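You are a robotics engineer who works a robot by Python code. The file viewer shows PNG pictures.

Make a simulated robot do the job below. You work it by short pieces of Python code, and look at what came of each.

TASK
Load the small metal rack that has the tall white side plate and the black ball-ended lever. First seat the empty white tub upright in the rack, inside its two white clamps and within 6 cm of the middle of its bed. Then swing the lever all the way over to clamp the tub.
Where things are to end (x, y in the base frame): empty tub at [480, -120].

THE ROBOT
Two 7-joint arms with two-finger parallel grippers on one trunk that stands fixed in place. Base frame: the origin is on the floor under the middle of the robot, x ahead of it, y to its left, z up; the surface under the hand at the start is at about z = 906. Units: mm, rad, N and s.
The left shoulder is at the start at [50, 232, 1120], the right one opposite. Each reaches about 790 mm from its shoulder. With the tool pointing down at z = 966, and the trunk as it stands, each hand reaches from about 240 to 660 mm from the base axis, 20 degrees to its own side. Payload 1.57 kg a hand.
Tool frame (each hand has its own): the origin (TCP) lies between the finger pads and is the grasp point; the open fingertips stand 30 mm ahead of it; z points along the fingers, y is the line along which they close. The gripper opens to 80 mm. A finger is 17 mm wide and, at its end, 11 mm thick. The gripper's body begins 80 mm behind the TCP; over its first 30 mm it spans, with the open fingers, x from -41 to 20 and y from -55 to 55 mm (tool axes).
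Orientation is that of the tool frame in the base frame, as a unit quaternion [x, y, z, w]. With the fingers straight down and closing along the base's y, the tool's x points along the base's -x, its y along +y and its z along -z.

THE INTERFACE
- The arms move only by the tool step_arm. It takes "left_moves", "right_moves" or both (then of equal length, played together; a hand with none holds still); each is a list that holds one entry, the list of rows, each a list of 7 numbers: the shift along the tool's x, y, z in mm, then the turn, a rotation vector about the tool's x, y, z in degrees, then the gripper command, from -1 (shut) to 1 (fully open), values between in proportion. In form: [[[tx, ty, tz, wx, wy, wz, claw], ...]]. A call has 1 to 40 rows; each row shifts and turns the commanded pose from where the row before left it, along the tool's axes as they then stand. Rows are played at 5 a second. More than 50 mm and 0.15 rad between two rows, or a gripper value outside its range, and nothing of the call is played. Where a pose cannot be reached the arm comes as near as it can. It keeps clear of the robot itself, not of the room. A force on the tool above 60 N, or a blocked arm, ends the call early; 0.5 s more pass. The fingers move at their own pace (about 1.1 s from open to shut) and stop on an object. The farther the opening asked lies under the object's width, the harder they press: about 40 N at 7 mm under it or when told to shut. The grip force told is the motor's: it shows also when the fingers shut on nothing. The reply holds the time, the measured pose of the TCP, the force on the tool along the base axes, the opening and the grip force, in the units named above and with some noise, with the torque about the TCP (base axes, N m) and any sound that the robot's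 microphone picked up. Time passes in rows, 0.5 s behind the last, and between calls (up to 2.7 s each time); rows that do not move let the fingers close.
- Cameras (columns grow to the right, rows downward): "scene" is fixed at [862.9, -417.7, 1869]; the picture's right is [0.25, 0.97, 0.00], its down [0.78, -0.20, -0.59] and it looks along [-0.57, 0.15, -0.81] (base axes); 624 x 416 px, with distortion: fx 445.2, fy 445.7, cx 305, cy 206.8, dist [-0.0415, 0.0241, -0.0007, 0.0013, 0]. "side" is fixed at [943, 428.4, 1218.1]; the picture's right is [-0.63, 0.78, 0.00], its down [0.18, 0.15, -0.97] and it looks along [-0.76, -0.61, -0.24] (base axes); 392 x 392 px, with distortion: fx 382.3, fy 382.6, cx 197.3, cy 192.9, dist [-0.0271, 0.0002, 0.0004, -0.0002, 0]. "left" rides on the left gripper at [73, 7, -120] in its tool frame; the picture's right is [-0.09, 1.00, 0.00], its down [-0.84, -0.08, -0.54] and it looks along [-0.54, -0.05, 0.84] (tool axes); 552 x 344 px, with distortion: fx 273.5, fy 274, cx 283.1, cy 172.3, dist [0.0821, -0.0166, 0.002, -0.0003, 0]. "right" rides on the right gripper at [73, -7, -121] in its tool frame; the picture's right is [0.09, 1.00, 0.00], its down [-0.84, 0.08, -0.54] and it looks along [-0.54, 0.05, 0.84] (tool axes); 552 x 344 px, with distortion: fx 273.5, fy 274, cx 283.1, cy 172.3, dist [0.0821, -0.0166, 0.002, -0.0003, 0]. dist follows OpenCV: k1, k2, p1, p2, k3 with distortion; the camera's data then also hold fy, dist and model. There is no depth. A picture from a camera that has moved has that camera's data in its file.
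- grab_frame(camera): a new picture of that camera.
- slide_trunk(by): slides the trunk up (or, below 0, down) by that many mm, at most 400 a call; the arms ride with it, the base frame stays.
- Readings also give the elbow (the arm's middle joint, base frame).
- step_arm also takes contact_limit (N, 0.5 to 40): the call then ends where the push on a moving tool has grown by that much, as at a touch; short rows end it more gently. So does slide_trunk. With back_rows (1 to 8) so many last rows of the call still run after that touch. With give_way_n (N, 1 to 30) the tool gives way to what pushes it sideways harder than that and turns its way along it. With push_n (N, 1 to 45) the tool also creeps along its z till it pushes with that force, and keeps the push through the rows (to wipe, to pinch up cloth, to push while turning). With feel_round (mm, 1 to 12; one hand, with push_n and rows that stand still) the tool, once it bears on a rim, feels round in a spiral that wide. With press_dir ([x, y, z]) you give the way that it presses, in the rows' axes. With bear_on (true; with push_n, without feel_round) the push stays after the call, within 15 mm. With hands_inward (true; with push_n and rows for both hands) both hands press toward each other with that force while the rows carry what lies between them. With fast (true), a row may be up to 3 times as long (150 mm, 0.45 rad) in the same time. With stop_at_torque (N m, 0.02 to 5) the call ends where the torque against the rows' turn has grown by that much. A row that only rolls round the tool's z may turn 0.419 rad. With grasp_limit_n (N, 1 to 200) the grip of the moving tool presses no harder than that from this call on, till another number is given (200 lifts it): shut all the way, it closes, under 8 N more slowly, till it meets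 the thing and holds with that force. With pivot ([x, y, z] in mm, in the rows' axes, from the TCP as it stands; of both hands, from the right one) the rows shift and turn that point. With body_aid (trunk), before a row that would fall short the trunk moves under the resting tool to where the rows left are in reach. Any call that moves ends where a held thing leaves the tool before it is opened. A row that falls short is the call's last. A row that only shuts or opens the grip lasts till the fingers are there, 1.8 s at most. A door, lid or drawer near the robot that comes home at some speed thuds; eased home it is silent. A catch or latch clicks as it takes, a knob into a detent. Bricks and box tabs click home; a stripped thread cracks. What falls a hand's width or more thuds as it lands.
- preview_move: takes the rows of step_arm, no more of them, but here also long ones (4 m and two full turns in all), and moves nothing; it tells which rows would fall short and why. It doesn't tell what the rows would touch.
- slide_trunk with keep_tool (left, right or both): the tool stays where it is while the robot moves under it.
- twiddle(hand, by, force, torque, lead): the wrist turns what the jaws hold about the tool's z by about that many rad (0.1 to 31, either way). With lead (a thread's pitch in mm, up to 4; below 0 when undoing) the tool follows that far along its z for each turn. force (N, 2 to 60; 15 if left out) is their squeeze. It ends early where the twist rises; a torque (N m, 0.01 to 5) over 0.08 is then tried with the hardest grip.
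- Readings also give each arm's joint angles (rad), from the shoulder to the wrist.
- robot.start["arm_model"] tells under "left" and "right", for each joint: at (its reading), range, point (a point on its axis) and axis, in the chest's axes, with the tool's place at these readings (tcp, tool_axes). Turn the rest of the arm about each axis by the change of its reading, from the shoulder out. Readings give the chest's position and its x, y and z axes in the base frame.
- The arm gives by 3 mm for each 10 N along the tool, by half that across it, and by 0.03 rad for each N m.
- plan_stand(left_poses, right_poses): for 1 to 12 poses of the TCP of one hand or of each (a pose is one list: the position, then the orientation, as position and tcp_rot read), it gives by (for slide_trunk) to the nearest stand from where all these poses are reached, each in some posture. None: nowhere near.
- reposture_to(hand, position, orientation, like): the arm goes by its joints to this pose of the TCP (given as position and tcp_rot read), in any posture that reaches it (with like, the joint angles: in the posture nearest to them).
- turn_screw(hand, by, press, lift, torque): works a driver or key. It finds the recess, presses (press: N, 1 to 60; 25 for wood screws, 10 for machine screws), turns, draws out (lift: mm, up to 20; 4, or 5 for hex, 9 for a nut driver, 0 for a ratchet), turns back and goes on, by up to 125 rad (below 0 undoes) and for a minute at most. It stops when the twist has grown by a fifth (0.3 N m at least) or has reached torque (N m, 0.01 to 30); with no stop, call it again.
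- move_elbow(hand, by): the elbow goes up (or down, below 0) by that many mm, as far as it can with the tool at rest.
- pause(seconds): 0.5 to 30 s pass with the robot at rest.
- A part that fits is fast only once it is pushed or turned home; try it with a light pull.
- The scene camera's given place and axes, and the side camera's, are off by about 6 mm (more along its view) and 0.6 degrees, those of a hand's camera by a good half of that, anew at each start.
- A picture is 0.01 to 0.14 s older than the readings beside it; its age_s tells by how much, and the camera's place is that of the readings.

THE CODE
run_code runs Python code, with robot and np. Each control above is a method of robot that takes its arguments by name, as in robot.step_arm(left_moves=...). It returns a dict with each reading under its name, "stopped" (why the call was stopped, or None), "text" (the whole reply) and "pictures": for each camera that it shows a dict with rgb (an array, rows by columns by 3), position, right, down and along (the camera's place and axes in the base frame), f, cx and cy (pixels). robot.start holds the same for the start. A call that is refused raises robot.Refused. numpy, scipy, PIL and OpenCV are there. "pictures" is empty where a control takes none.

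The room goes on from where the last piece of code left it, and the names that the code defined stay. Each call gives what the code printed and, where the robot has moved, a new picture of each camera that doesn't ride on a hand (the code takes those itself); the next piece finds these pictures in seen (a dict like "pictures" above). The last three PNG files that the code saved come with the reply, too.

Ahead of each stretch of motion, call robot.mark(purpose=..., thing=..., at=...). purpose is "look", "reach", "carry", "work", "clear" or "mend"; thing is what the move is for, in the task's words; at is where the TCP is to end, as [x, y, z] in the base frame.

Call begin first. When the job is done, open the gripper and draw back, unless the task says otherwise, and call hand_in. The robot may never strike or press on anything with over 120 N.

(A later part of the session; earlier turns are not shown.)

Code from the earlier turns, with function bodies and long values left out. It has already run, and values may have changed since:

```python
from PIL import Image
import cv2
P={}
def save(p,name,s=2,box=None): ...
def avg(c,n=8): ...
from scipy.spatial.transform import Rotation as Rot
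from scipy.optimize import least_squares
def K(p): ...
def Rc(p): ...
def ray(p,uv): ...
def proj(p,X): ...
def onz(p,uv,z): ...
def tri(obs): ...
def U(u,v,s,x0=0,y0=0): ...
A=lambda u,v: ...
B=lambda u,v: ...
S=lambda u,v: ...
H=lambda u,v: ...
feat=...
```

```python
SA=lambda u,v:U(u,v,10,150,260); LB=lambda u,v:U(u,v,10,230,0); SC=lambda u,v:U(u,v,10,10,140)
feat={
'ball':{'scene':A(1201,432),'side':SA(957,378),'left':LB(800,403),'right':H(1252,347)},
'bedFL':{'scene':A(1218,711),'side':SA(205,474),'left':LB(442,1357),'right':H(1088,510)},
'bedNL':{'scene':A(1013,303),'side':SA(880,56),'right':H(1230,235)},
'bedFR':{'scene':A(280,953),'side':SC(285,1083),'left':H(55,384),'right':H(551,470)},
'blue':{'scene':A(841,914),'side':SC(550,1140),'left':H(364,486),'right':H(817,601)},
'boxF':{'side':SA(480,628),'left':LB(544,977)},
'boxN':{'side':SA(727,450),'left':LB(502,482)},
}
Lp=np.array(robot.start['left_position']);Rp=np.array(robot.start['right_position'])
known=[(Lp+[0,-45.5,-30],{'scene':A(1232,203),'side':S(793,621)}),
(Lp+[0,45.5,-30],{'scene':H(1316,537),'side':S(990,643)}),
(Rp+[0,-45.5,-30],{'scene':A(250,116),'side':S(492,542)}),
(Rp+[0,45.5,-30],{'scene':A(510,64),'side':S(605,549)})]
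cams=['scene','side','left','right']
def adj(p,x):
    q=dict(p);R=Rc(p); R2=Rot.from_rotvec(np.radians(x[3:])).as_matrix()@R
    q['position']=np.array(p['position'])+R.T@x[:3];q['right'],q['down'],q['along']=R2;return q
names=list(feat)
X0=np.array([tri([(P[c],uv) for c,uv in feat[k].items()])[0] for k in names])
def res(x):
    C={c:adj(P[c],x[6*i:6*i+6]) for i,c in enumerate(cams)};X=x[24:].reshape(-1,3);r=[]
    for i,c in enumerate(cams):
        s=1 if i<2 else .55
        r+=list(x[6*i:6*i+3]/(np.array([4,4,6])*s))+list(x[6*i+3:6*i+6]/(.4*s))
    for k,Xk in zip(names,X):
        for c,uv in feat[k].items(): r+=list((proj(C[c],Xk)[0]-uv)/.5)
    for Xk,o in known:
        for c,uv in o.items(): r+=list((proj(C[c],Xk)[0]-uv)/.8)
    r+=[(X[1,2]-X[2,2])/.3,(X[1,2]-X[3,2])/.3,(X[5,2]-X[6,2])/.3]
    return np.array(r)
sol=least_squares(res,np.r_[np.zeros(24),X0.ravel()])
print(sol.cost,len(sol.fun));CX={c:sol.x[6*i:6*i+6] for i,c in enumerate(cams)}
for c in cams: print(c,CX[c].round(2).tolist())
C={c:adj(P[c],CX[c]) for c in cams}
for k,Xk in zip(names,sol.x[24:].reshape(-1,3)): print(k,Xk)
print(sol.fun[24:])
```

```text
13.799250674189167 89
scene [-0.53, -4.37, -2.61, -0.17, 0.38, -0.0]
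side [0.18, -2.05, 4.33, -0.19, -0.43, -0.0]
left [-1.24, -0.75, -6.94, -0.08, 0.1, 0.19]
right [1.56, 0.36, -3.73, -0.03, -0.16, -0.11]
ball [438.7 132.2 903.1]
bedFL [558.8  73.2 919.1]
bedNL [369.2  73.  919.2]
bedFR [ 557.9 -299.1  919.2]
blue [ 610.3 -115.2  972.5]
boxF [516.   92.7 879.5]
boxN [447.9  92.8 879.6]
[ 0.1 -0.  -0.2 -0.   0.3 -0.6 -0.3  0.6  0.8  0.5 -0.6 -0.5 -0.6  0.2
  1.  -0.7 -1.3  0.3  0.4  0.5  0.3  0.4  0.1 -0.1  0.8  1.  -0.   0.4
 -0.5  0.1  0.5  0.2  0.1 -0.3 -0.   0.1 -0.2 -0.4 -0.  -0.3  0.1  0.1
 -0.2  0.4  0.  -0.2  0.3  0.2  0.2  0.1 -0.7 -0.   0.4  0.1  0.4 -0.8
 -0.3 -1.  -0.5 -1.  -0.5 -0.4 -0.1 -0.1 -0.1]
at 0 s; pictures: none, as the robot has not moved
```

```python
def rrect(cx,cy,th,L,W,r,z,n=12):
    pts=[]
    for (sx,sy,a0) in [(1,1,0),(-1,1,90),(-1,-1,180),(1,-1,270)]:
        for a in np.radians(np.linspace(a0,a0+90,n)):
            pts.append([sx*(L/2-r)+r*np.cos(a),sy*(W/2-r)+r*np.sin(a)])
    pts=np.array(pts);c,s=np.cos(np.radians(th)),np.sin(np.radians(th))
    return np.c_[pts@np.array([[c,s],[-s,c]])+[cx,cy],np.full(len(pts),z)]
def pdist(poly,q):
    a=poly;b=np.roll(poly,-1,0);d=b-a;t=np.clip(((q-a)*d).sum(1)/((d*d).sum(1)+1e-9),0,1)
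    return np.linalg.norm(a+d*t[:,None]-q,axis=1).min()
sc=[B(*p) for p in [(445,139),(500,153),(700,262),(900,368),(1150,505),(1196,575),(1180,618),(1060,762),(950,900),(875,931),(820,916),(600,785),(400,660),(135,497),(112,452),(130,403),(250,282),(375,168)]]
sd=[SC(*p) for p in [(158,380),(280,290),(410,205),(600,190),(800,185),(890,202),(830,285),(770,362),(600,392),(300,394)]]
def rt(x):
    M=rrect(*x);a=proj(C['scene'],M);b=proj(C['side'],M)
    return [pdist(a,q) for q in sc]+[pdist(b,q) for q in sd]
s=least_squares(rt,[400,-550,50,300,160,25,1030]);tub=s.x;print(tub,np.array(s.fun))
for n,uv in [('railN_R',A(280,562)),('railN_L',A(1020,380)),('railF_R',A(386,906)),('railF_L',A(1190,703))]: print(n,onz(C['scene'],uv,928))
print('railN L',tri([(C['side'],SA(695,55)),(C['left'],LB(165,225)),(C['scene'],A(1020,385))]))
print('railF L',tri([(C['side'],SA(150,365)),(C['left'],LB(325,1360)),(C['scene'],A(1187,700))]))
print('plate topL',tri([(C['side'],S(703,638)),(C['right'],H(1095,345)),(C['scene'],A(705,105))]))
print('plate topR',tri([(C['side'],S(438,610)),(C['right'],H(425,295)),(C['scene'],A(150,220))]))
print('clampN',tri([(C['side'],S(686,908)),(C['scene'],A(655,345))]),tri([(C['side'],S(620,890)),(C['scene'],A(545,370))]))
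print('clampF',tri([(C['right'],H(782,562)),(C['left'],H(312,443)),(C['scene'],A(743,870))]),tri([(C['right'],H(858,565)),(C['left'],H(404,438)),(C['scene'],A(872,840))]))
print('hub',tri([(C['side'],SA(695,680)),(C['left'],LB(645,700))]))
print('guide end',tri([(C['side'],SC(770,630)),(C['right'],H(303,170)),(C['scene'],B(1400,680))]))
for uv in [SC(350,785),SC(650,775)]: print([onz(C['side'],uv,z) for z in (900,906,912,919)])
def draw(p,polys,name,s=4,box=None):
    im=Image.fromarray(np.asarray(p['rgb']).astype(np.uint8))
    if box is None: box=(0,0,im.width,im.height)
    im=im.crop(box);im=np.array(im.resize((int(im.width*s),int(im.height*s)),Image.LANCZOS))
    for M in polys:
        uv=(proj(p,M)+.5-box[:2])*s
        if len(uv)==1: cv2.circle(im,tuple(uv[0].round().astype(int).tolist()),4,(255,0,0),1)
        else: cv2.polylines(im,[uv.round().astype(np.int32)],True,(255,0,0),1)
    Image.fromarray(im).save(name)
M=[rrect(*tub),rrect(*tub[:3],tub[3]-40,tub[4]-40,20,910)]
draw(C['scene'],M,'a.png',6,(65,175,285,335));draw(C['side'],M,'b.png',10,(10,140,130,240));draw(C['right'],M,'c.png',6,(0,0,180,130))
```

```text
[ 272.2 -620.3   45.6  349.2  165.7   31.9 1018.7] [0.1 0.1 0.2 0.1 0.5 0.6 0.6 0.6 0.5 0.1 0.2 0.3 0.  0.  0.  0.  0.2 0.4
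 0.7 0.  0.5 0.6 0.8 0.3 0.2 0.4 0.9 0.4]
railN_R [ 412.  -258.3  928. ]
railN_L [408.5  57.3 928. ]
railF_R [ 553.7 -258.6  928. ]
railF_L [555.1  59.3 928. ]
railN L (array([410.5,  57.5, 929. ]), [array([-0.7,  0.5]), array([-0.7, -0.7]), array([ 0.5, -0.5])])
railF L (array([553.5,  57.8, 929.1]), [array([-0. ,  0.1]), array([0.2, 0.3]), array([-0.2, -0.2])])
plate topL (array([ 358.7,  -91. , 1103.1]), [array([-0.5,  0.2]), array([ 1. , -0.2]), array([ 0. , -0.3])])
plate topR (array([ 360. , -295.5, 1102.4]), [array([ 0.7, -0.4]), array([-2.3, -0.6]), array([0.4, 1. ])])
clampN (array([372.3, -92.9, 961.4]), [array([-0.4,  0.3]), array([ 0.1, -0.4])]) (array([ 373.4, -139.7,  962.4]), [array([-0.2,  0.1]), array([ 0.1, -0.2])])
clampF (array([ 584.9, -140. ,  963.9]), [array([ 0.7, -0.6]), array([-0.9,  0.5]), array([0. , 0.3])]) (array([586. , -90. , 961.8]), [array([ 0.2, -0.2]), array([-1.1, -0.3]), array([0.6, 0.3])])
hub (array([482.1, 110.7, 859.9]), [array([-0.,  0.]), array([-0., -0.])])
guide end (array([ 365.5, -393.4,  962.6]), [array([ 0., -0.]), array([-0.3, -0.1]), array([0.1, 0. ])])
[array([ 402. , -544.4,  900. ]), array([ 412.1, -526.1,  906. ]), array([ 422.2, -507.9,  912. ]), array([ 434. , -486.6,  919. ])]
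[array([ 343.4, -486.7,  900. ]), array([ 354.6, -469.5,  906. ]), array([ 365.8, -452.4,  912. ]), array([ 378.9, -432.4,  919. ])]
at 0 s; pictures: a.png, b.png, c.png
```

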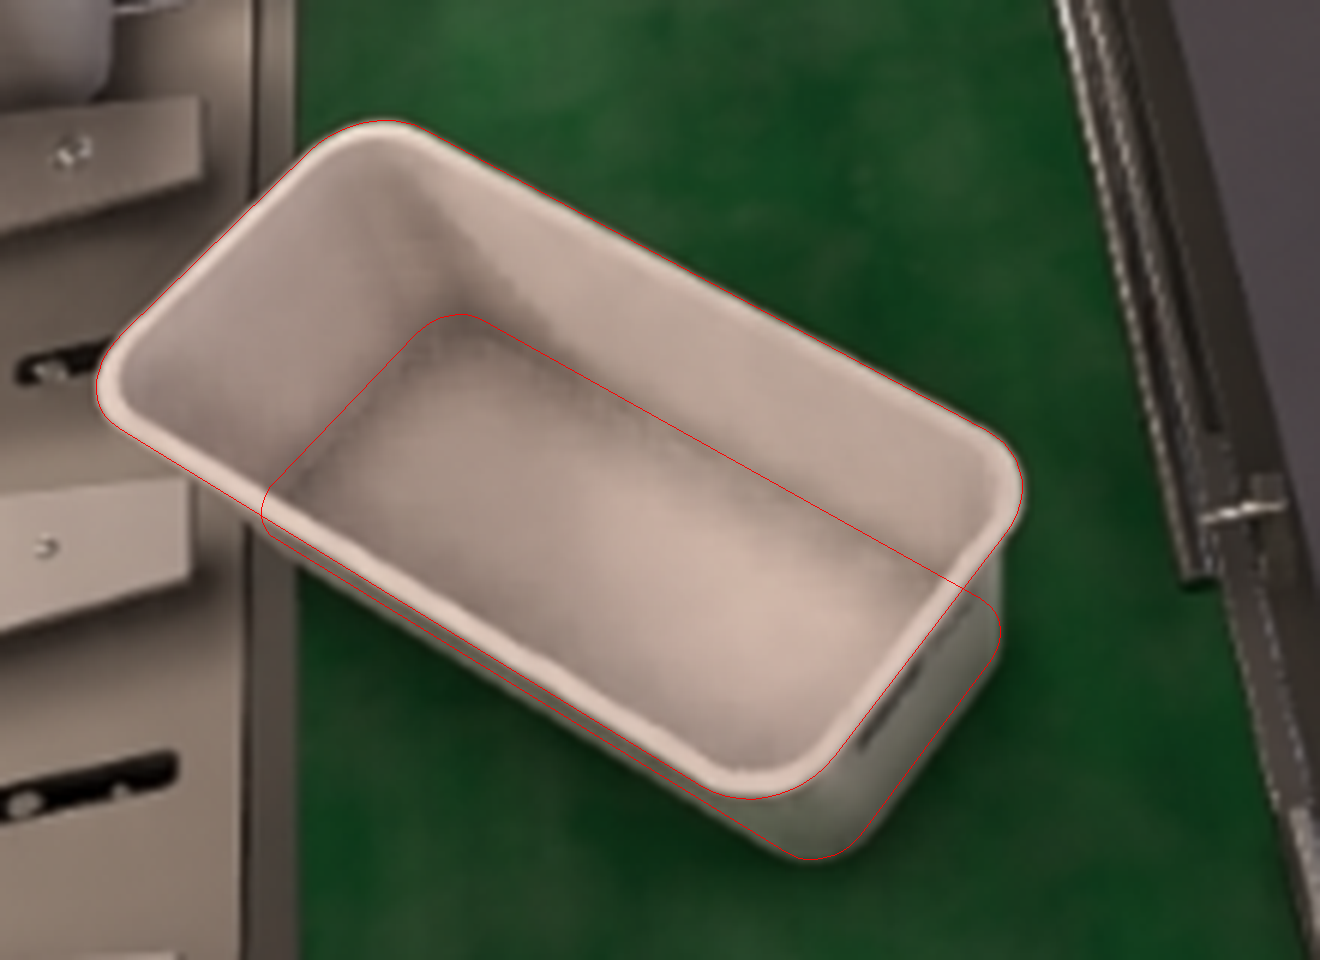

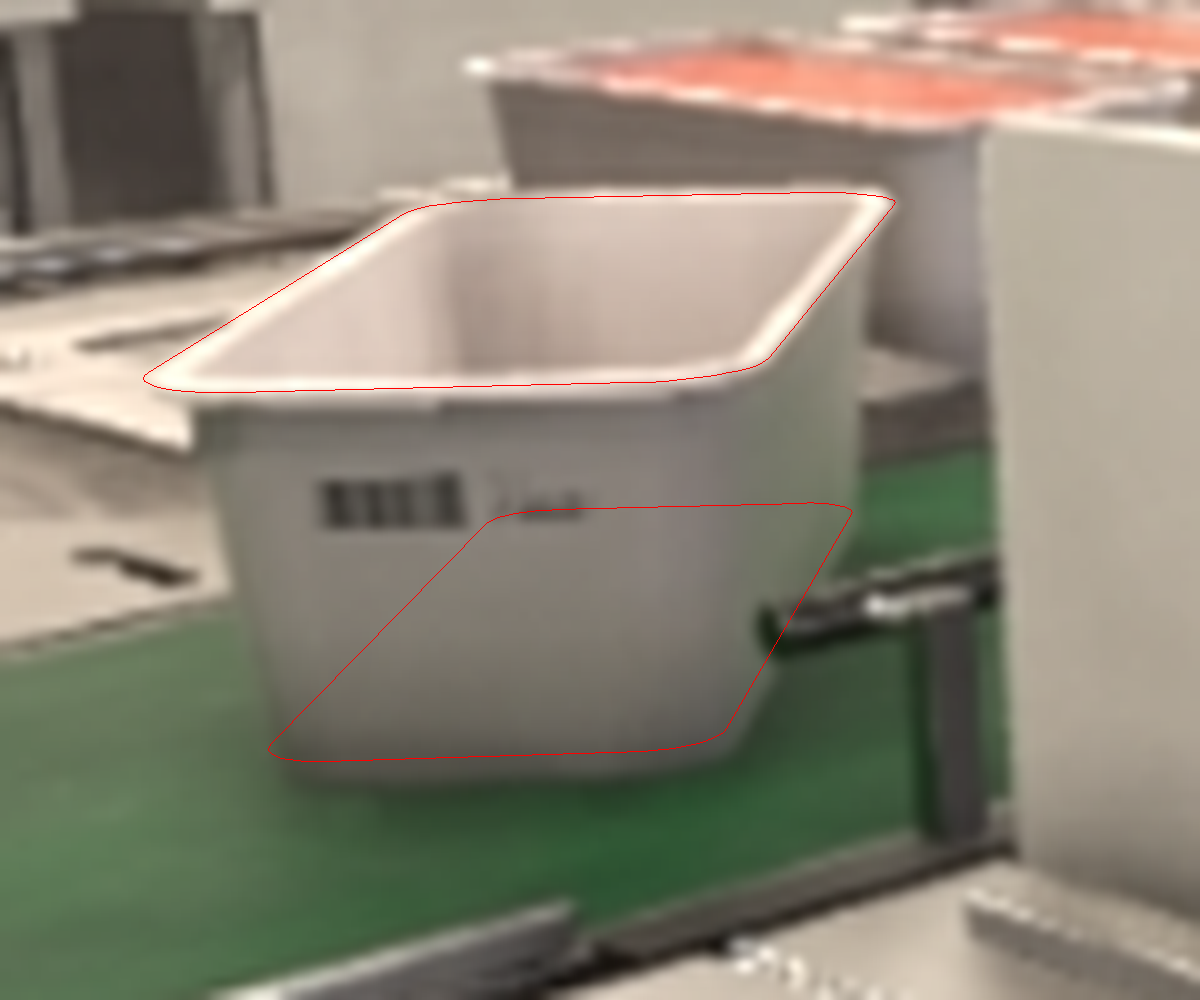

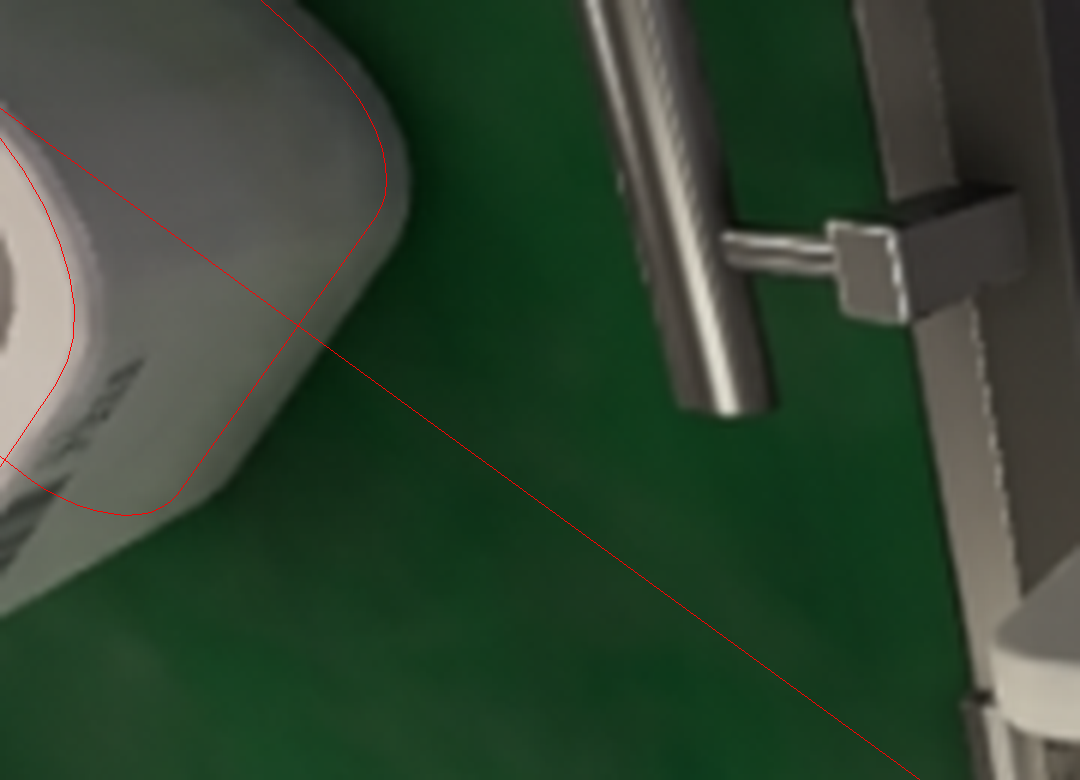

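```python
R0=np.array([[-1,0,0],[0,1,0],[0,0,-1.]])
def Rz(a): return Rot.from_euler('z',a,degrees=True).as_matrix()
def Ry(a): return Rot.from_euler('y',a,degrees=True).as_matrix()
def Rtub(th,tilt):   # tool on the far wall of a tub whose long axis has heading th
    return Rz(th-90)@Ry(tilt)@Rz(90)@R0
print(Rtub(90,5.5).round(3).tolist())
def state(r,h): return np.array(r[h+'_position'],float),Rot.from_quat(r[h+'_tcp_rot']).as_matrix()
cmd={h:state(robot.start,h) for h in ('left','right')}
def rows_from(p,R,poses):
    rows=[]
    for q,Q,g in poses:
        rows.append([float(v) for v in np.r_[R.T@(q-p),np.degrees(Rot.from_matrix(R.T@Q).as_rotvec()),g]]);p,R=q,Q
    return rows
def claw(mm): return mm/40-1
def ease(t): return t*t*(3-2*t)
def bez(pts,t):
    pts=[np.array(p,float) for p in pts]
    while len(pts)>1: pts=[a+(b-a)*t for a,b in zip(pts,pts[1:])]
    return pts[0]
def slerp(Ra,Rb,t): return Ra@Rot.from_rotvec(t*Rot.from_matrix(Ra.T@Rb).as_rotvec()).as_matrix()
def path(pts,Ra,Rb,g0,g1,n):
    ts=np.linspace(0,1,400);Q=np.array([bez(pts,t) for t in ts]);sl=np.r_[0,np.cumsum(np.linalg.norm(np.diff(Q,axis=0),axis=1))]+ts*1e-6
    out=[]
    for i in range(1,n+1):
        e=ease(i/n);t=np.interp(e*sl[-1],sl,ts);out.append((bez(pts,t),slerp(Ra,Rb,e),g0+(g1-g0)*e))
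    return out
th=tub[2];nrm=Rz(th-90)@[1,0,0];Rg=Rtub(th,5.5)
rimpt=np.r_[tub[:2],tub[6]]+nrm*(tub[4]/2-5)
grasp=rimpt+Rg[:,2]*15;pre=rimpt-Rg[:,2]*65
print(rimpt,grasp,pre)
p,R=cmd['right']
app=path([p,[345,-450,1185],pre+[0,20,70],pre],R,Rg,1,claw(46),18)
print(robot.preview_move(right_moves=[rows_from(p,R,app)])['text'])
Rp_=Rtub(90,5.5);place=np.array([482+77.5,-115,1032])+Rp_[:,2]*15
ex=[(grasp,Rg,0),(grasp+[0,0,75],Rg,0),(np.array([470,-540,1085]),Rtub(60,5.5),0),(np.array([555,-340,1085]),Rtub(80,5.5),0),(place+[0,0,60],Rp_,0),(place,Rp_,0),(place+[0,0,90],Rp_,0)]
print(robot.preview_move(right_moves=[rows_from(p,R,app+ex)])['text'])
print(robot.plan_stand(right_poses=[list(map(float,np.r_[q,Rot.from_matrix(Q).as_quat()])) for q,Q,g in ex])['text'])
```

```text
[[-0.0, -0.995, -0.096], [-1.0, 0.0, 0.0], [0.0, 0.096, -0.995]]
[ 327.8 -674.8 1018.7] [ 326.7 -673.8 1003.7] [ 332.2 -679.2 1083.4]
right hand would fall short: row 8, 9, 10, 11, 12, 13, 14, 15, 16, 17 (row 8: joint 6, 7 at its end (1 is at the shoulder); short by 21.0 mm and 0.035 rad; another posture of the arm reaches the last pose; with body_aid the robot looks for a place from which the rows are in reach)
right hand would fall short: row 8, 9, 10, 11, 12, 13, 14, 15, 16, 17, 18, 19, 20, 21, 22, 23, 24, 25 (row 8: joint 6, 7 at its end (1 is at the shoulder); short by 21.0 mm and 0.035 rad; another posture of the arm reaches the last pose; with body_aid the robot looks for a place from which the rows are in reach)
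by: 100.0
at 0 s; pictures: scene, side
```

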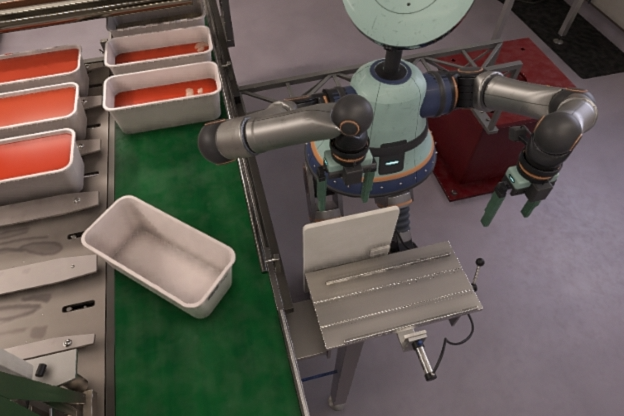

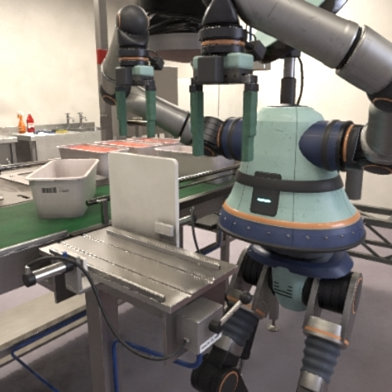

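```python
def Rtub(th,tilt): return Rz(th-90)@Ry(tilt)@Rz(-90)@R0
AM=robot.start['arm_model']
def fk(h,q,cz=1120):
    m=AM[h];Rr=np.eye(3);t=np.zeros(3);el=None
    for i in range(7):
        a=np.array(m['axis'][i]);a/=np.linalg.norm(a);pt=np.array(m['point'][i])
        if i==3: el=Rr@pt+t
        Ri=Rot.from_rotvec(a*(q[i]-m['at'][i])).as_matrix();t=t+Rr@(pt-Ri@pt);Rr=Rr@Ri
    return Rr@m['tcp']+t+[0,0,cz],Rr@np.array(m['tool_axes']).T,el+[0,0,cz]
def ik(h,p,R,q0,cz=1120):
    lo,hi=np.array(AM[h]['range']).T;q0=np.clip(q0,lo+1e-3,hi-1e-3)
    def f(q):
        a,b,e=fk(h,q,cz);return np.r_[a-p,300*Rot.from_matrix(R.T@b).as_rotvec(),.5*(q-q0)]
    s=least_squares(f,q0,bounds=(lo,hi));return s.x,np.linalg.norm(s.fun[:6])
Rg=Rtub(th,5.5);Rp_=Rtub(90,5.5)
app=path([p,[345,-450,1185],pre+[0,20,70],pre],R,Rg,1,claw(46),25)
ex=[(grasp,Rg,0),(grasp+[0,0,75],Rg,0),(np.array([470,-540,1080]),Rtub(60,5.5),0),(np.array([555,-340,1080]),Rtub(80,5.5),0),(place+[0,0,60],Rp_,0),(place,Rp_,0),(place+[0,0,90],Rp_,0)]
print(robot.preview_move(right_moves=[rows_from(p,R,app+ex)])['text'])
for cz in (1120,1170,1220,1260):
    q=np.array(AM['right']['at']);print(cz)
    for i,(a,b,g) in enumerate(app+ex):
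        q,e=ik('right',a,b,q,cz)
        if i>=24 or i%6==0: print(i,a,q.round(2).tolist(),round(e,1),fk('right',q,cz)[2])
```

```text
right hand would fall short: row 13, 14, 15, 16, 17, 18, 19, 20, 21 (row 13: joint 1, 3, 6 at its end (1 is at the shoulder); short by 8.0 mm and 0.035 rad; another posture of the arm reaches the last pose; with body_aid the robot looks for a place from which the rows are in reach)
1120
0 [ 351.  -215.2 1174.7] [2.23, 0.82, -1.49, 1.75, -0.98, 2.01, -2.04] 0.0 [ 219.9 -433.  1253.8]
6 [ 348.3 -307.  1176.5] [2.54, 1.0, -1.9, 1.71, -0.97, 2.01, -1.93] 0.0 [ 155.  -469.5 1260.5]
12 [ 341.8 -473.2 1167.2] [2.95, 1.09, -2.57, 1.41, -1.1, 2.01, -1.77] 4.2 [  94.9 -488.1 1260. ]
18 [ 334.5 -628.  1130.1] [2.69, 1.11, -2.57, 0.79, -1.31, 2.0, -1.64] 0.0 [ 126.1 -491.2 1239.2]
24 [ 332.2 -679.2 1083.4] [2.39, 1.07, -2.54, 0.43, -1.23, 1.9, -1.58] 0.0 [ 164.8 -485.3 1219.1]
25 [ 326.7 -673.8 1003.7] [2.5, 1.3, -2.57, 0.81, -1.34, 1.76, -1.39] 0.0 [ 117.5 -512.6 1182.4]
26 [ 326.7 -673.8 1078.7] [2.5, 1.14, -2.54, 0.59, -1.3, 1.9, -1.49] 0.0 [ 142.4 -495.3 1216.4]
27 [ 470 -540 1080] [2.19, 0.81, -2.37, 0.58, -1.07, 1.84, -1.4] 0.0 [ 231.7 -436.4 1231.1]
28 [ 555 -340 1080] [2.08, 0.45, -2.24, 0.64, -0.95, 1.79, -1.32] 0.0 [ 293.1 -347.4 1241.4]
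29 [ 558.1 -115.  1077.1] [2.03, 0.04, -2.12, 0.59, -0.84, 1.77, -1.1] 0.0 [ 318.9 -226.6 1241.5]
30 [ 558.1 -115.  1017.1] [1.98, 0.11, -2.15, 0.78, -0.87, 1.61, -1.04] 0.0 [ 324.7 -247.  1226.9]
31 [ 558.1 -115.  1107.1] [2.03, -0.03, -2.12, 0.41, -0.84, 1.88, -1.17] 0.0 [ 317.4 -205.5 1242. ]
1170
0 [ 351.  -215.2 1174.7] [2.14, 0.88, -1.51, 1.9, -1.04, 1.91, -2.01] 0.0 [ 219.8 -446.9 1280.3]
6 [ 348.3 -307.  1176.5] [2.24, 1.1, -1.63, 1.85, -1.09, 2.01, -1.84] 0.0 [ 168.8 -486.1 1262.1]
12 [ 341.8 -473.2 1167.2] [2.86, 1.26, -2.45, 1.55, -1.22, 2.01, -1.69] 0.0 [  93.2 -508.3 1264.8]
18 [ 334.5 -628.  1130.1] [2.72, 1.24, -2.57, 0.96, -1.38, 1.93, -1.56] 0.0 [ 108.7 -507.3 1259.1]
24 [ 332.2 -679.2 1083.4] [2.44, 1.2, -2.56, 0.65, -1.27, 1.8, -1.47] 0.0 [ 138.3 -502.4 1249. ]
25 [ 326.7 -673.8 1003.7] [2.41, 1.35, -2.57, 0.87, -1.32, 1.64, -1.37] 0.0 [ 111.8 -517.3 1214.1]
26 [ 326.7 -673.8 1078.7] [2.51, 1.26, -2.55, 0.75, -1.34, 1.81, -1.41] 0.0 [ 123.1 -508.7 1242.7]
27 [ 470 -540 1080] [2.16, 0.9, -2.38, 0.75, -1.07, 1.71, -1.33] 0.0 [ 219.3 -453.9 1266.2]
28 [ 555 -340 1080] [2.04, 0.52, -2.25, 0.8, -0.96, 1.66, -1.26] 0.0 [ 290.1 -365.6 1277.9]
29 [ 558.1 -115.  1077.1] [1.99, 0.1, -2.14, 0.76, -0.87, 1.63, -1.04] 0.0 [ 323.8 -245.  1279.6]
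30 [ 558.1 -115.  1017.1] [1.91, 0.13, -2.16, 0.86, -0.9, 1.5, -1.01] 0.0 [ 330.8 -254.5 1258.1]
31 [ 558.1 -115.  1107.1] [2.02, 0.07, -2.12, 0.67, -0.86, 1.71, -1.07] 0.0 [ 320.8 -235.7 1287.4]
1220
0 [ 351.  -215.2 1174.7] [2.06, 0.94, -1.55, 2.01, -1.12, 1.81, -1.99] 0.0 [ 218.5 -457.3 1309.6]
6 [ 348.3 -307.  1176.5] [2.1, 1.17, -1.6, 1.97, -1.18, 1.92, -1.83] 0.0 [ 164.3 -496.1 1286. ]
12 [ 341.8 -473.2 1167.2] [2.56, 1.41, -2.15, 1.66, -1.36, 2.01, -1.64] 0.0 [  94.  -520.2 1266.9]
18 [ 334.5 -628.  1130.1] [2.55, 1.38, -2.34, 1.07, -1.51, 1.9, -1.5] 0.0 [  99.7 -518.9 1269. ]
24 [ 332.2 -679.2 1083.4] [2.31, 1.31, -2.38, 0.76, -1.37, 1.73, -1.41] 0.0 [ 126.1 -512.9 1269.8]
25 [ 326.7 -673.8 1003.7] [2.18, 1.39, -2.42, 0.89, -1.31, 1.53, -1.36] 0.0 [ 112.5 -519.5 1245. ]
26 [ 326.7 -673.8 1078.7] [2.37, 1.36, -2.39, 0.84, -1.42, 1.74, -1.37] 0.0 [ 113.3 -517.1 1263.7]
27 [ 470 -540 1080] [2.05, 0.98, -2.26, 0.84, -1.16, 1.63, -1.28] 0.0 [ 213.9 -467.2 1290.4]
28 [ 555 -340 1080] [1.94, 0.58, -2.15, 0.88, -1.07, 1.59, -1.2] 0.0 [ 291.7 -380.6 1301.4]
29 [ 558.1 -115.  1077.1] [1.89, 0.15, -2.05, 0.84, -1.0, 1.56, -0.98] 0.0 [ 332.  -259.1 1302.9]
30 [ 558.1 -115.  1017.1] [1.8, 0.16, -2.08, 0.88, -1.03, 1.44, -0.97] 0.0 [ 338.3 -262.  1275.9]
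31 [ 558.1 -115.  1107.1] [1.93, 0.14, -2.04, 0.8, -0.98, 1.62, -1.0] 0.0 [ 328.7 -254.4 1314.5]
1260
0 [ 351.  -215.2 1174.7] [1.99, 0.97, -1.6, 2.09, -1.21, 1.72, -1.98] 0.0 [ 218.  -463.3 1333.9]
6 [ 348.3 -307.  1176.5] [2.03, 1.22, -1.64, 2.04, -1.25, 1.83, -1.83] 0.0 [ 158.3 -501.8 1311.5]
12 [ 341.8 -473.2 1167.2] [2.04, 1.49, -1.68, 1.73, -1.44, 1.97, -1.63] 0.0 [  90.2 -523.9 1278. ]
18 [ 334.5 -628.  1130.1] [1.98, 1.47, -1.74, 1.13, -1.61, 1.88, -1.48] 0.0 [  95.8 -523.2 1276.1]
24 [ 332.2 -679.2 1083.4] [1.84, 1.39, -1.8, 0.8, -1.54, 1.72, -1.38] 0.0 [ 121.5 -518.1 1275.2]
25 [ 326.7 -673.8 1003.7] [1.64, 1.42, -1.88, 0.87, -1.39, 1.49, -1.36] 0.0 [ 114.3 -520.2 1258.6]
26 [ 326.7 -673.8 1078.7] [1.84, 1.43, -1.8, 0.88, -1.55, 1.72, -1.35] 0.0 [ 109.7 -520.9 1271.9]
27 [ 470 -540 1080] [1.74, 1.05, -1.77, 0.88, -1.44, 1.68, -1.23] 0.0 [ 210.8 -478.5 1283.1]
28 [ 555 -340 1080] [1.7, 0.66, -1.73, 0.92, -1.4, 1.65, -1.14] 0.0 [ 293.9 -396.  1287.6]
29 [ 558.1 -115.  1077.1] [1.67, 0.21, -1.7, 0.88, -1.37, 1.63, -0.91] 0.0 [ 340.8 -274.2 1287.5]
30 [ 558.1 -115.  1017.1] [1.57, 0.21, -1.73, 0.87, -1.41, 1.53, -0.91] 0.0 [ 342.3 -273.2 1257.8]
31 [ 558.1 -115.  1107.1] [1.72, 0.2, -1.68, 0.86, -1.35, 1.69, -0.92] 0.0 [ 339.5 -271.5 1301.9]
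at 0 s; pictures: scene, side
```

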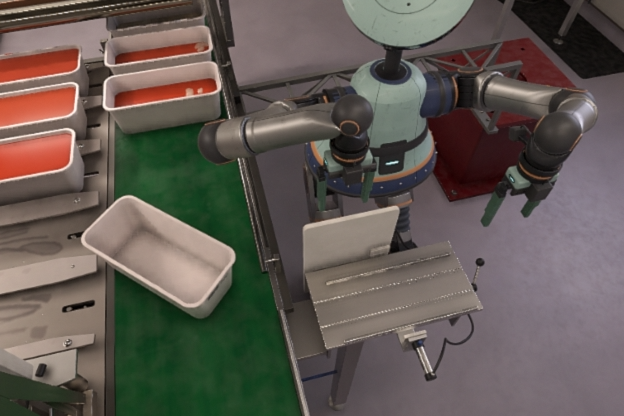

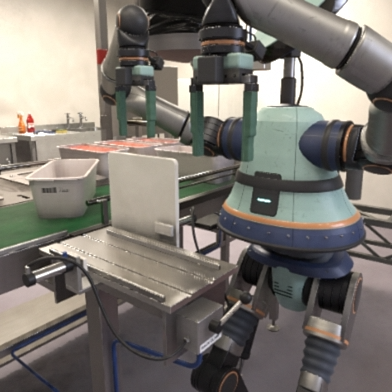

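```python
robot.mark(purpose='reach',thing='empty white tub',at=[float(v) for v in grasp])
r=robot.slide_trunk(by=100);print(r['text'])
cmd={h:state(r,h) for h in ('left','right')}
p,R=cmd['right']
app=path([p,[355,-380,1170],pre+[0,50,55],pre],R,Rg,1,claw(46),24)
rows=rows_from(p,R,app);print(np.linalg.norm(np.array(rows)[:,:3],axis=1).max(),np.linalg.norm(np.array(rows)[:,3:6],axis=1).max())
print(np.array([a[0] for a in app]))
print(robot.preview_move(right_moves=[rows])['text'])
```

```text
t: 1.8
left_position: [464.6, 97.1, 1264.4]
left_tcp_rot: [-0.001, 1.0, 0.001, 0.0]
left_contact_force: [0.0, 0.7, -0.7]
left_ft_torque: [-0.06, 0.0, 0.02]
left_opening: 80.1
left_finger_force: 0.0
left_joint angles: [2.032, 0.297, -1.405, 1.169, -1.253, 2.004, -2.157]
left_elbow: [303.5, 298.3, 1347.4]
right_position: [352.4, -213.0, 1273.7]
right_tcp_rot: [0.002, 1.0, 0.001, -0.001]
right_contact_force: [0.3, -0.4, 0.4]
right_ft_torque: [-0.02, 0.01, 0.02]
right_opening: 79.9
right_finger_force: 0.0
right_joint angles: [2.218, 0.81, -1.477, 1.754, -0.981, 2.011, -2.037]
right_elbow: [220.9, -434.4, 1351.1]
trunk travel left (down, up): [-388.0, 54.0]
chest position: [0.5, 1.2, 1218.1]
chest axes: [[1.0, 0.0, -0.0002], [0.0, 1.0, 0.0], [0.0002, 0.0, 1.0]]
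31.573028259144024 8.37247782452733
[[ 352.4 -215.2 1272.4]
 [ 352.5 -221.5 1268.5]
 [ 352.6 -231.7 1262.6]
 [ 352.6 -245.5 1254.9]
 [ 352.5 -262.6 1246. ]
 [ 352.2 -282.6 1236.2]
 [ 351.7 -305.4 1225.9]
 [ 351.  -330.4 1215.4]
 [ 350.  -357.3 1204.9]
 [ 348.8 -385.7 1194.4]
 [ 347.4 -415.1 1184.3]
 [ 345.9 -445.1 1174.4]
 [ 344.2 -475.1 1164.9]
 [ 342.4 -504.8 1155.7]
 [ 340.6 -533.7 1146.7]
 [ 338.8 -561.2 1138. ]
 [ 337.1 -586.9 1129.5]
 [ 335.6 -610.4 1121.1]
 [ 334.3 -631.1 1112.8]
 [ 333.3 -648.6 1104.7]
 [ 332.7 -662.3 1096.9]
 [ 332.3 -671.9 1090.1]
 [ 332.2 -677.4 1085.2]
 [ 332.2 -679.2 1083.4]]
every row is in reach
at 2 s; pictures: scene, side
```

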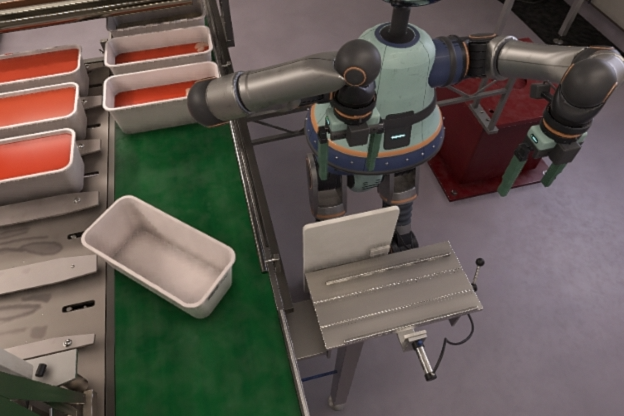

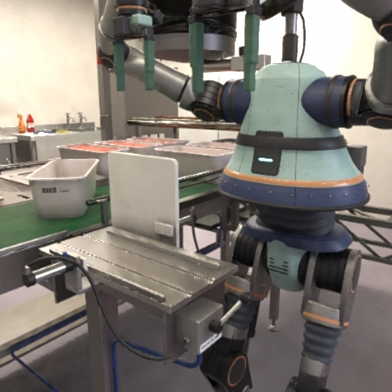

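```python
P1={c:avg(c,6) for c in cams};r1=r
robot.mark(purpose='reach',thing='empty white tub',at=[float(v) for v in grasp])
r=robot.step_arm(right_moves=[rows]);print(r['text']);cmd['right']=app[-1][:2];r2=r
P2={c:avg(c,6) for c in ('scene','side','right')}
C2={c:adj(P2[c],CX[c]) for c in P2}
M=[rrect(*tub),rrect(*tub[:3],tub[3]-40,tub[4]-40,20,908),[rimpt]]
draw(C2['right'],M,'a.png',2.5);draw(C2['scene'],M,'b.png',6,(50,150,270,335));save(P1['left'],'c.png',2.5)
```

```text
t: 6.9
left_position: [464.2, 96.0, 1265.7]
left_tcp_rot: [-0.001, 1.0, 0.001, 0.0]
left_contact_force: [0.5, -0.5, 0.1]
left_ft_torque: [-0.04, 0.0, 0.02]
left_opening: 80.1
left_finger_force: 0.1
left_joint angles: [2.028, 0.3, -1.405, 1.176, -1.255, 2.0, -2.155]
left_elbow: [306.1, 299.2, 1349.5]
right_position: [332.1, -679.0, 1084.5]
right_tcp_rot: [0.921, 0.387, -0.019, -0.046]
right_contact_force: [-0.1, -0.1, 0.2]
right_ft_torque: [-0.03, -0.03, 0.03]
right_opening: 45.6
right_finger_force: 0.0
right_joint angles: [2.194, 1.326, -2.189, 0.749, -1.45, 1.765, -1.412]
right_elbow: [128.5, -512.4, 1263.5]
right joints allow a turn about the tool's z of: [4.363, -1.571]
trunk travel left (down, up): [-388.0, 54.0]
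chest position: [-0.4, 0.5, 1221.1]
chest axes: [[1.0, 0.0, -0.0001], [0.0, 1.0, 0.0], [0.0001, 0.0, 1.0]]
at 7 s; pictures: scene, side, a.png, b.png, c.png
```

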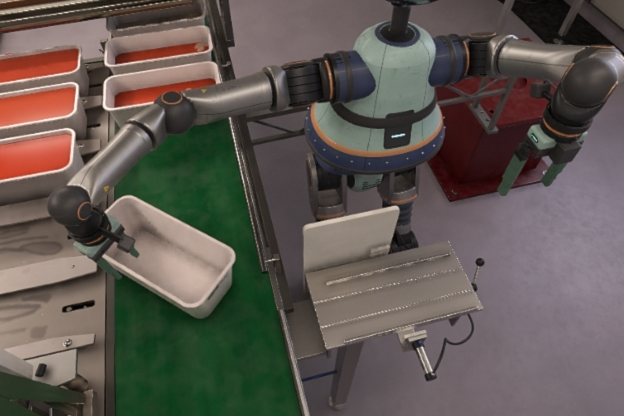

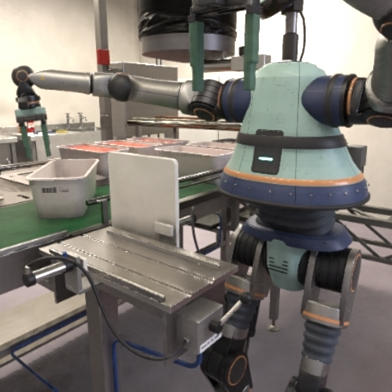

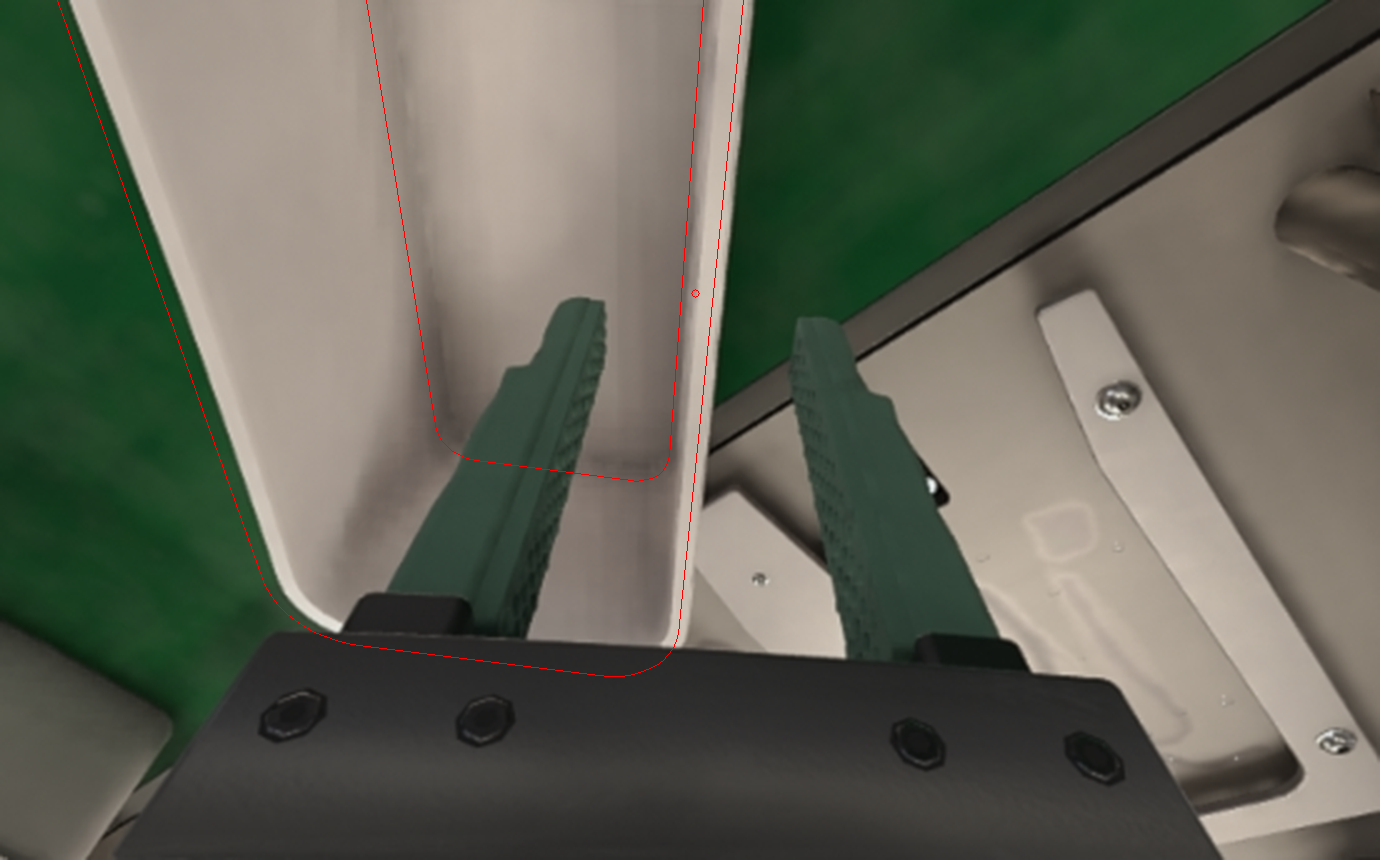

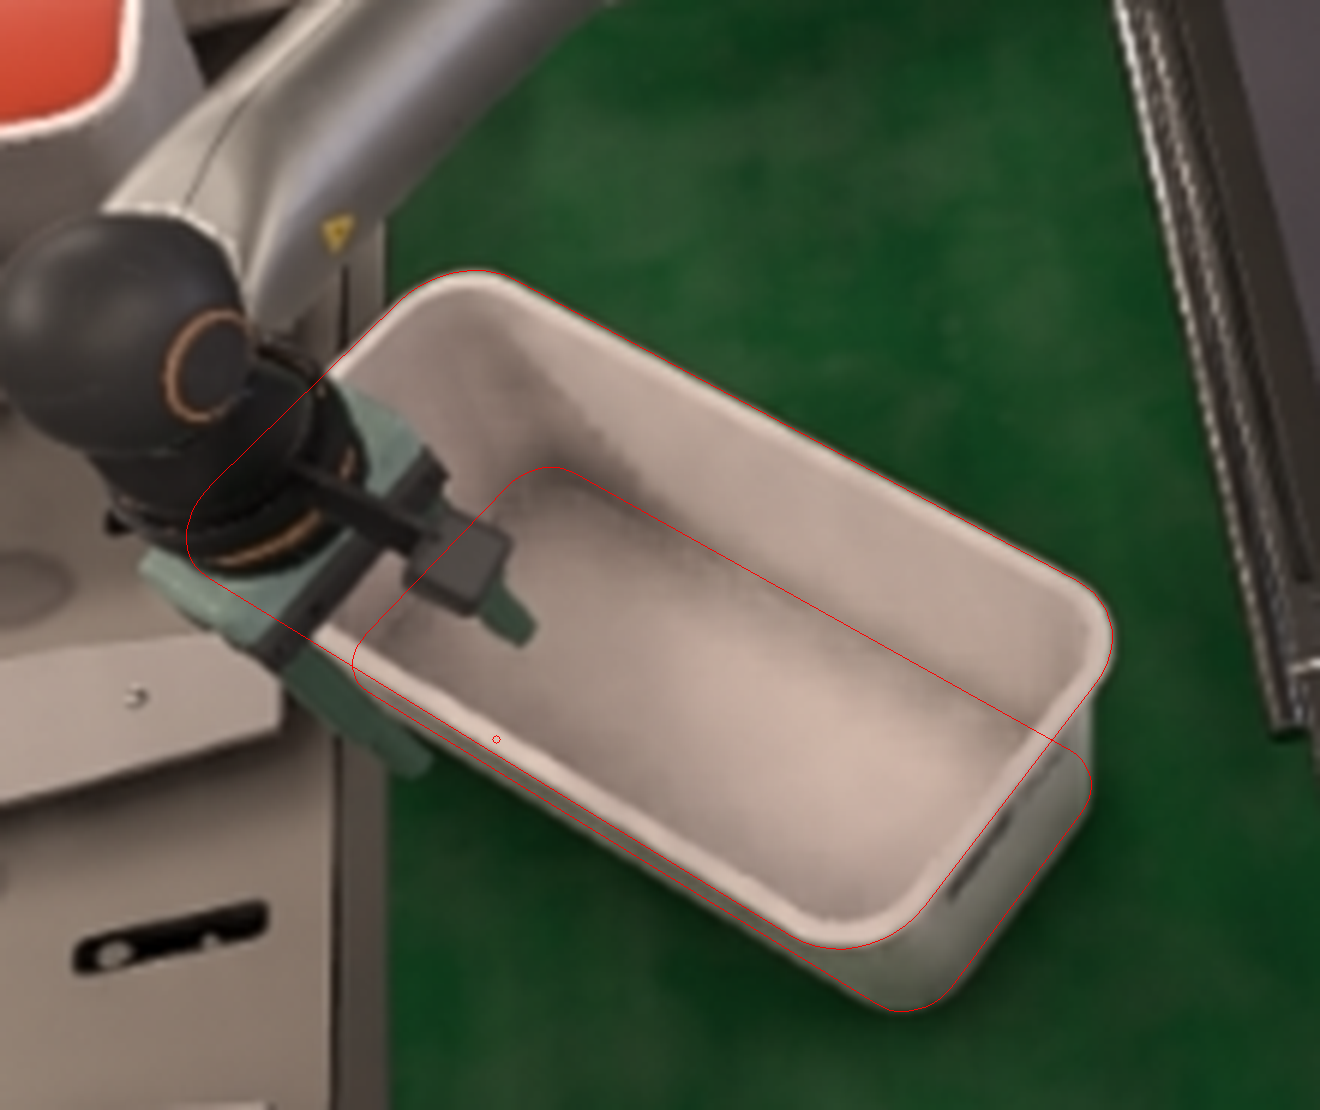

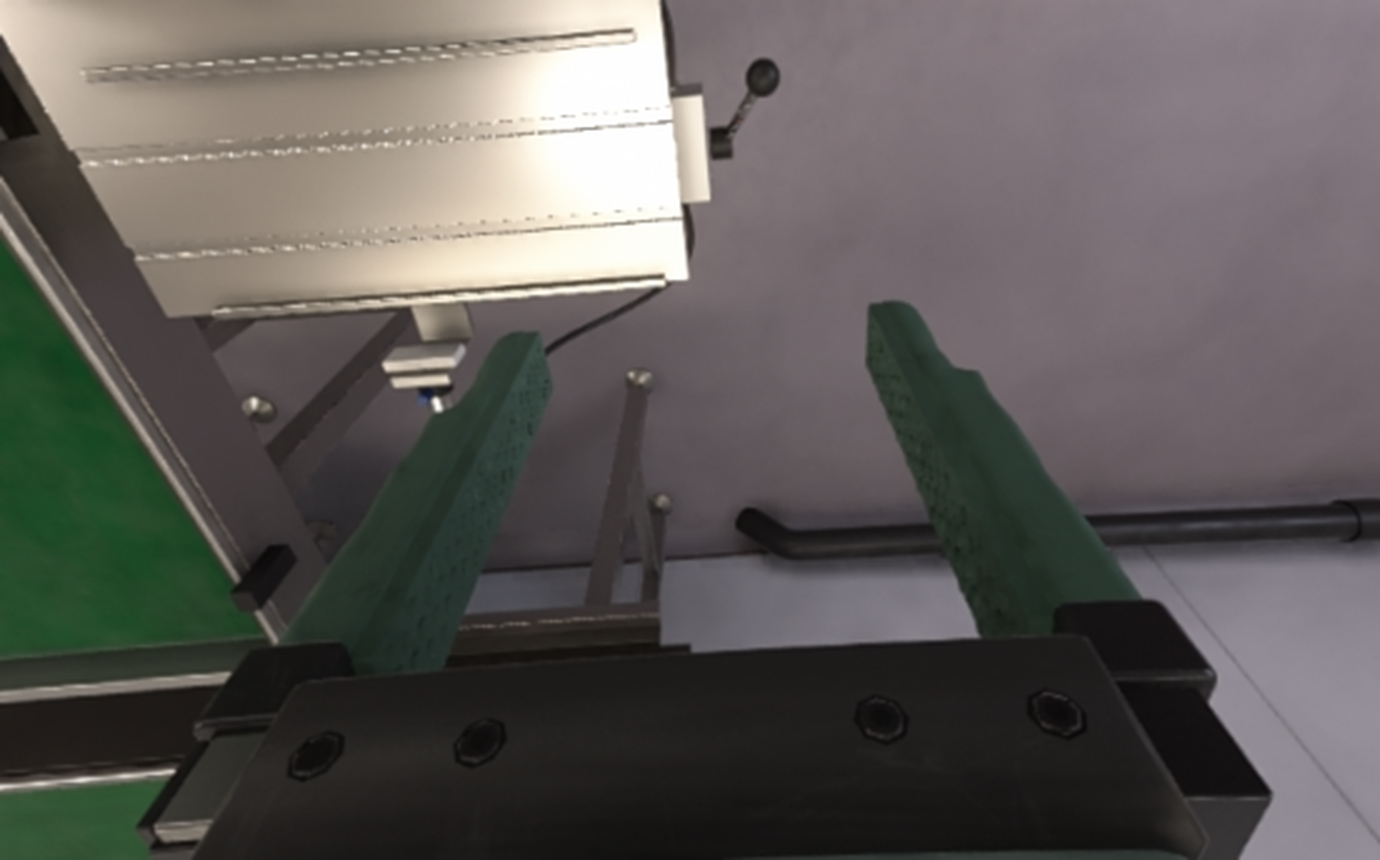

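```python
p,R=state(r2,'right')
for nm,cam in (('raw',P2['right']),('adj',C2['right'])):
    print(nm,(proj(cam,[p+R@[x,y,30] for y in (-22.8,22.8) for x in (7,-7)])+.5)*2.5)
from scipy.ndimage import map_coordinates,gaussian_filter1d
im=P2['right']['rgb'].astype(float)
def edge_row(im,v,u0,u1,ch=0,sign=1):
    g=np.gradient(gaussian_filter1d(im[v,:,ch],.6))*sign;i=u0+np.argmax(g[u0:u1]);a,b,c=g[i-1:i+2];return i+.5*(a-c)/(a-2*b+c)
outer=[];inner=[];oth=[]
for v in range(5,240,20):
    uc=int((755-(755-688)*v*2.5/640)/2.5);uo=int((68+(275-68)*v*2.5/570)/2.5)
    outer.append([edge_row(im,v,uc-4,uc+5,0,-1),v]);inner.append([edge_row(im,v,uc-16,uc-4,0,1),v]);oth.append([edge_row(im,v,uo-5,uo+5,0,1),v])
for nm,cam in (('raw',P2['right']),('adj',C2['right'])):
  for n_,L in (('outer',outer),('inner',inner),('other',oth)):
    X=np.array([Rz(-th)@(onz(cam,uv,tub[6])-np.r_[tub[:2],0]) for uv in L]);c=np.polyfit(X[:,0],X[:,1],1);print(nm,n_,np.degrees(c[0]).round(2),c[1].round(1),X[:,1])
draw(C2['side'],[[p+R@[0,y,30]] for y in (-28,28)]+[rrect(*tub)],'a.png',10,(0,100,120,230))
save(P2['right'],'b.png',8,(190,90,370,230))
```

```text
raw [[605.1 310.6]
 [604.5 364.2]
 [798.  327.5]
 [788.7 379.5]]
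adj [[598.8 312.4]
 [598.5 364.7]
 [787.4 328.6]
 [778.8 379.4]]
raw outer 0.15 -83.7 [-83.4 -83.4 -83.4 -83.5 -83.7 -83.8 -84.  -84.  -84.2 -84.1 -83.7 -83.6]
raw inner 1.2 -75.0 [-72.6 -76.  -72.1 -73.3 -75.3 -76.2 -75.8 -74.  -76.5 -76.5 -76.4 -76.9]
raw other 0.47 78.1 [78.5 78.4 78.3 78.3 78.1 78.1 77.8 77.7 77.6 77.5 77.2 77. ]
adj outer 0.14 -85.9 [-85.6 -85.6 -85.6 -85.7 -85.9 -86.  -86.2 -86.2 -86.4 -86.3 -85.9 -85.8]
adj inner 1.19 -77.0 [-74.6 -78.  -74.1 -75.3 -77.4 -78.3 -77.8 -76.  -78.6 -78.6 -78.4 -79. ]
adj other 0.49 78.1 [78.5 78.4 78.3 78.3 78.2 78.1 77.8 77.7 77.6 77.5 77.2 77. ]
at 7 s; pictures: a.png, b.png
```

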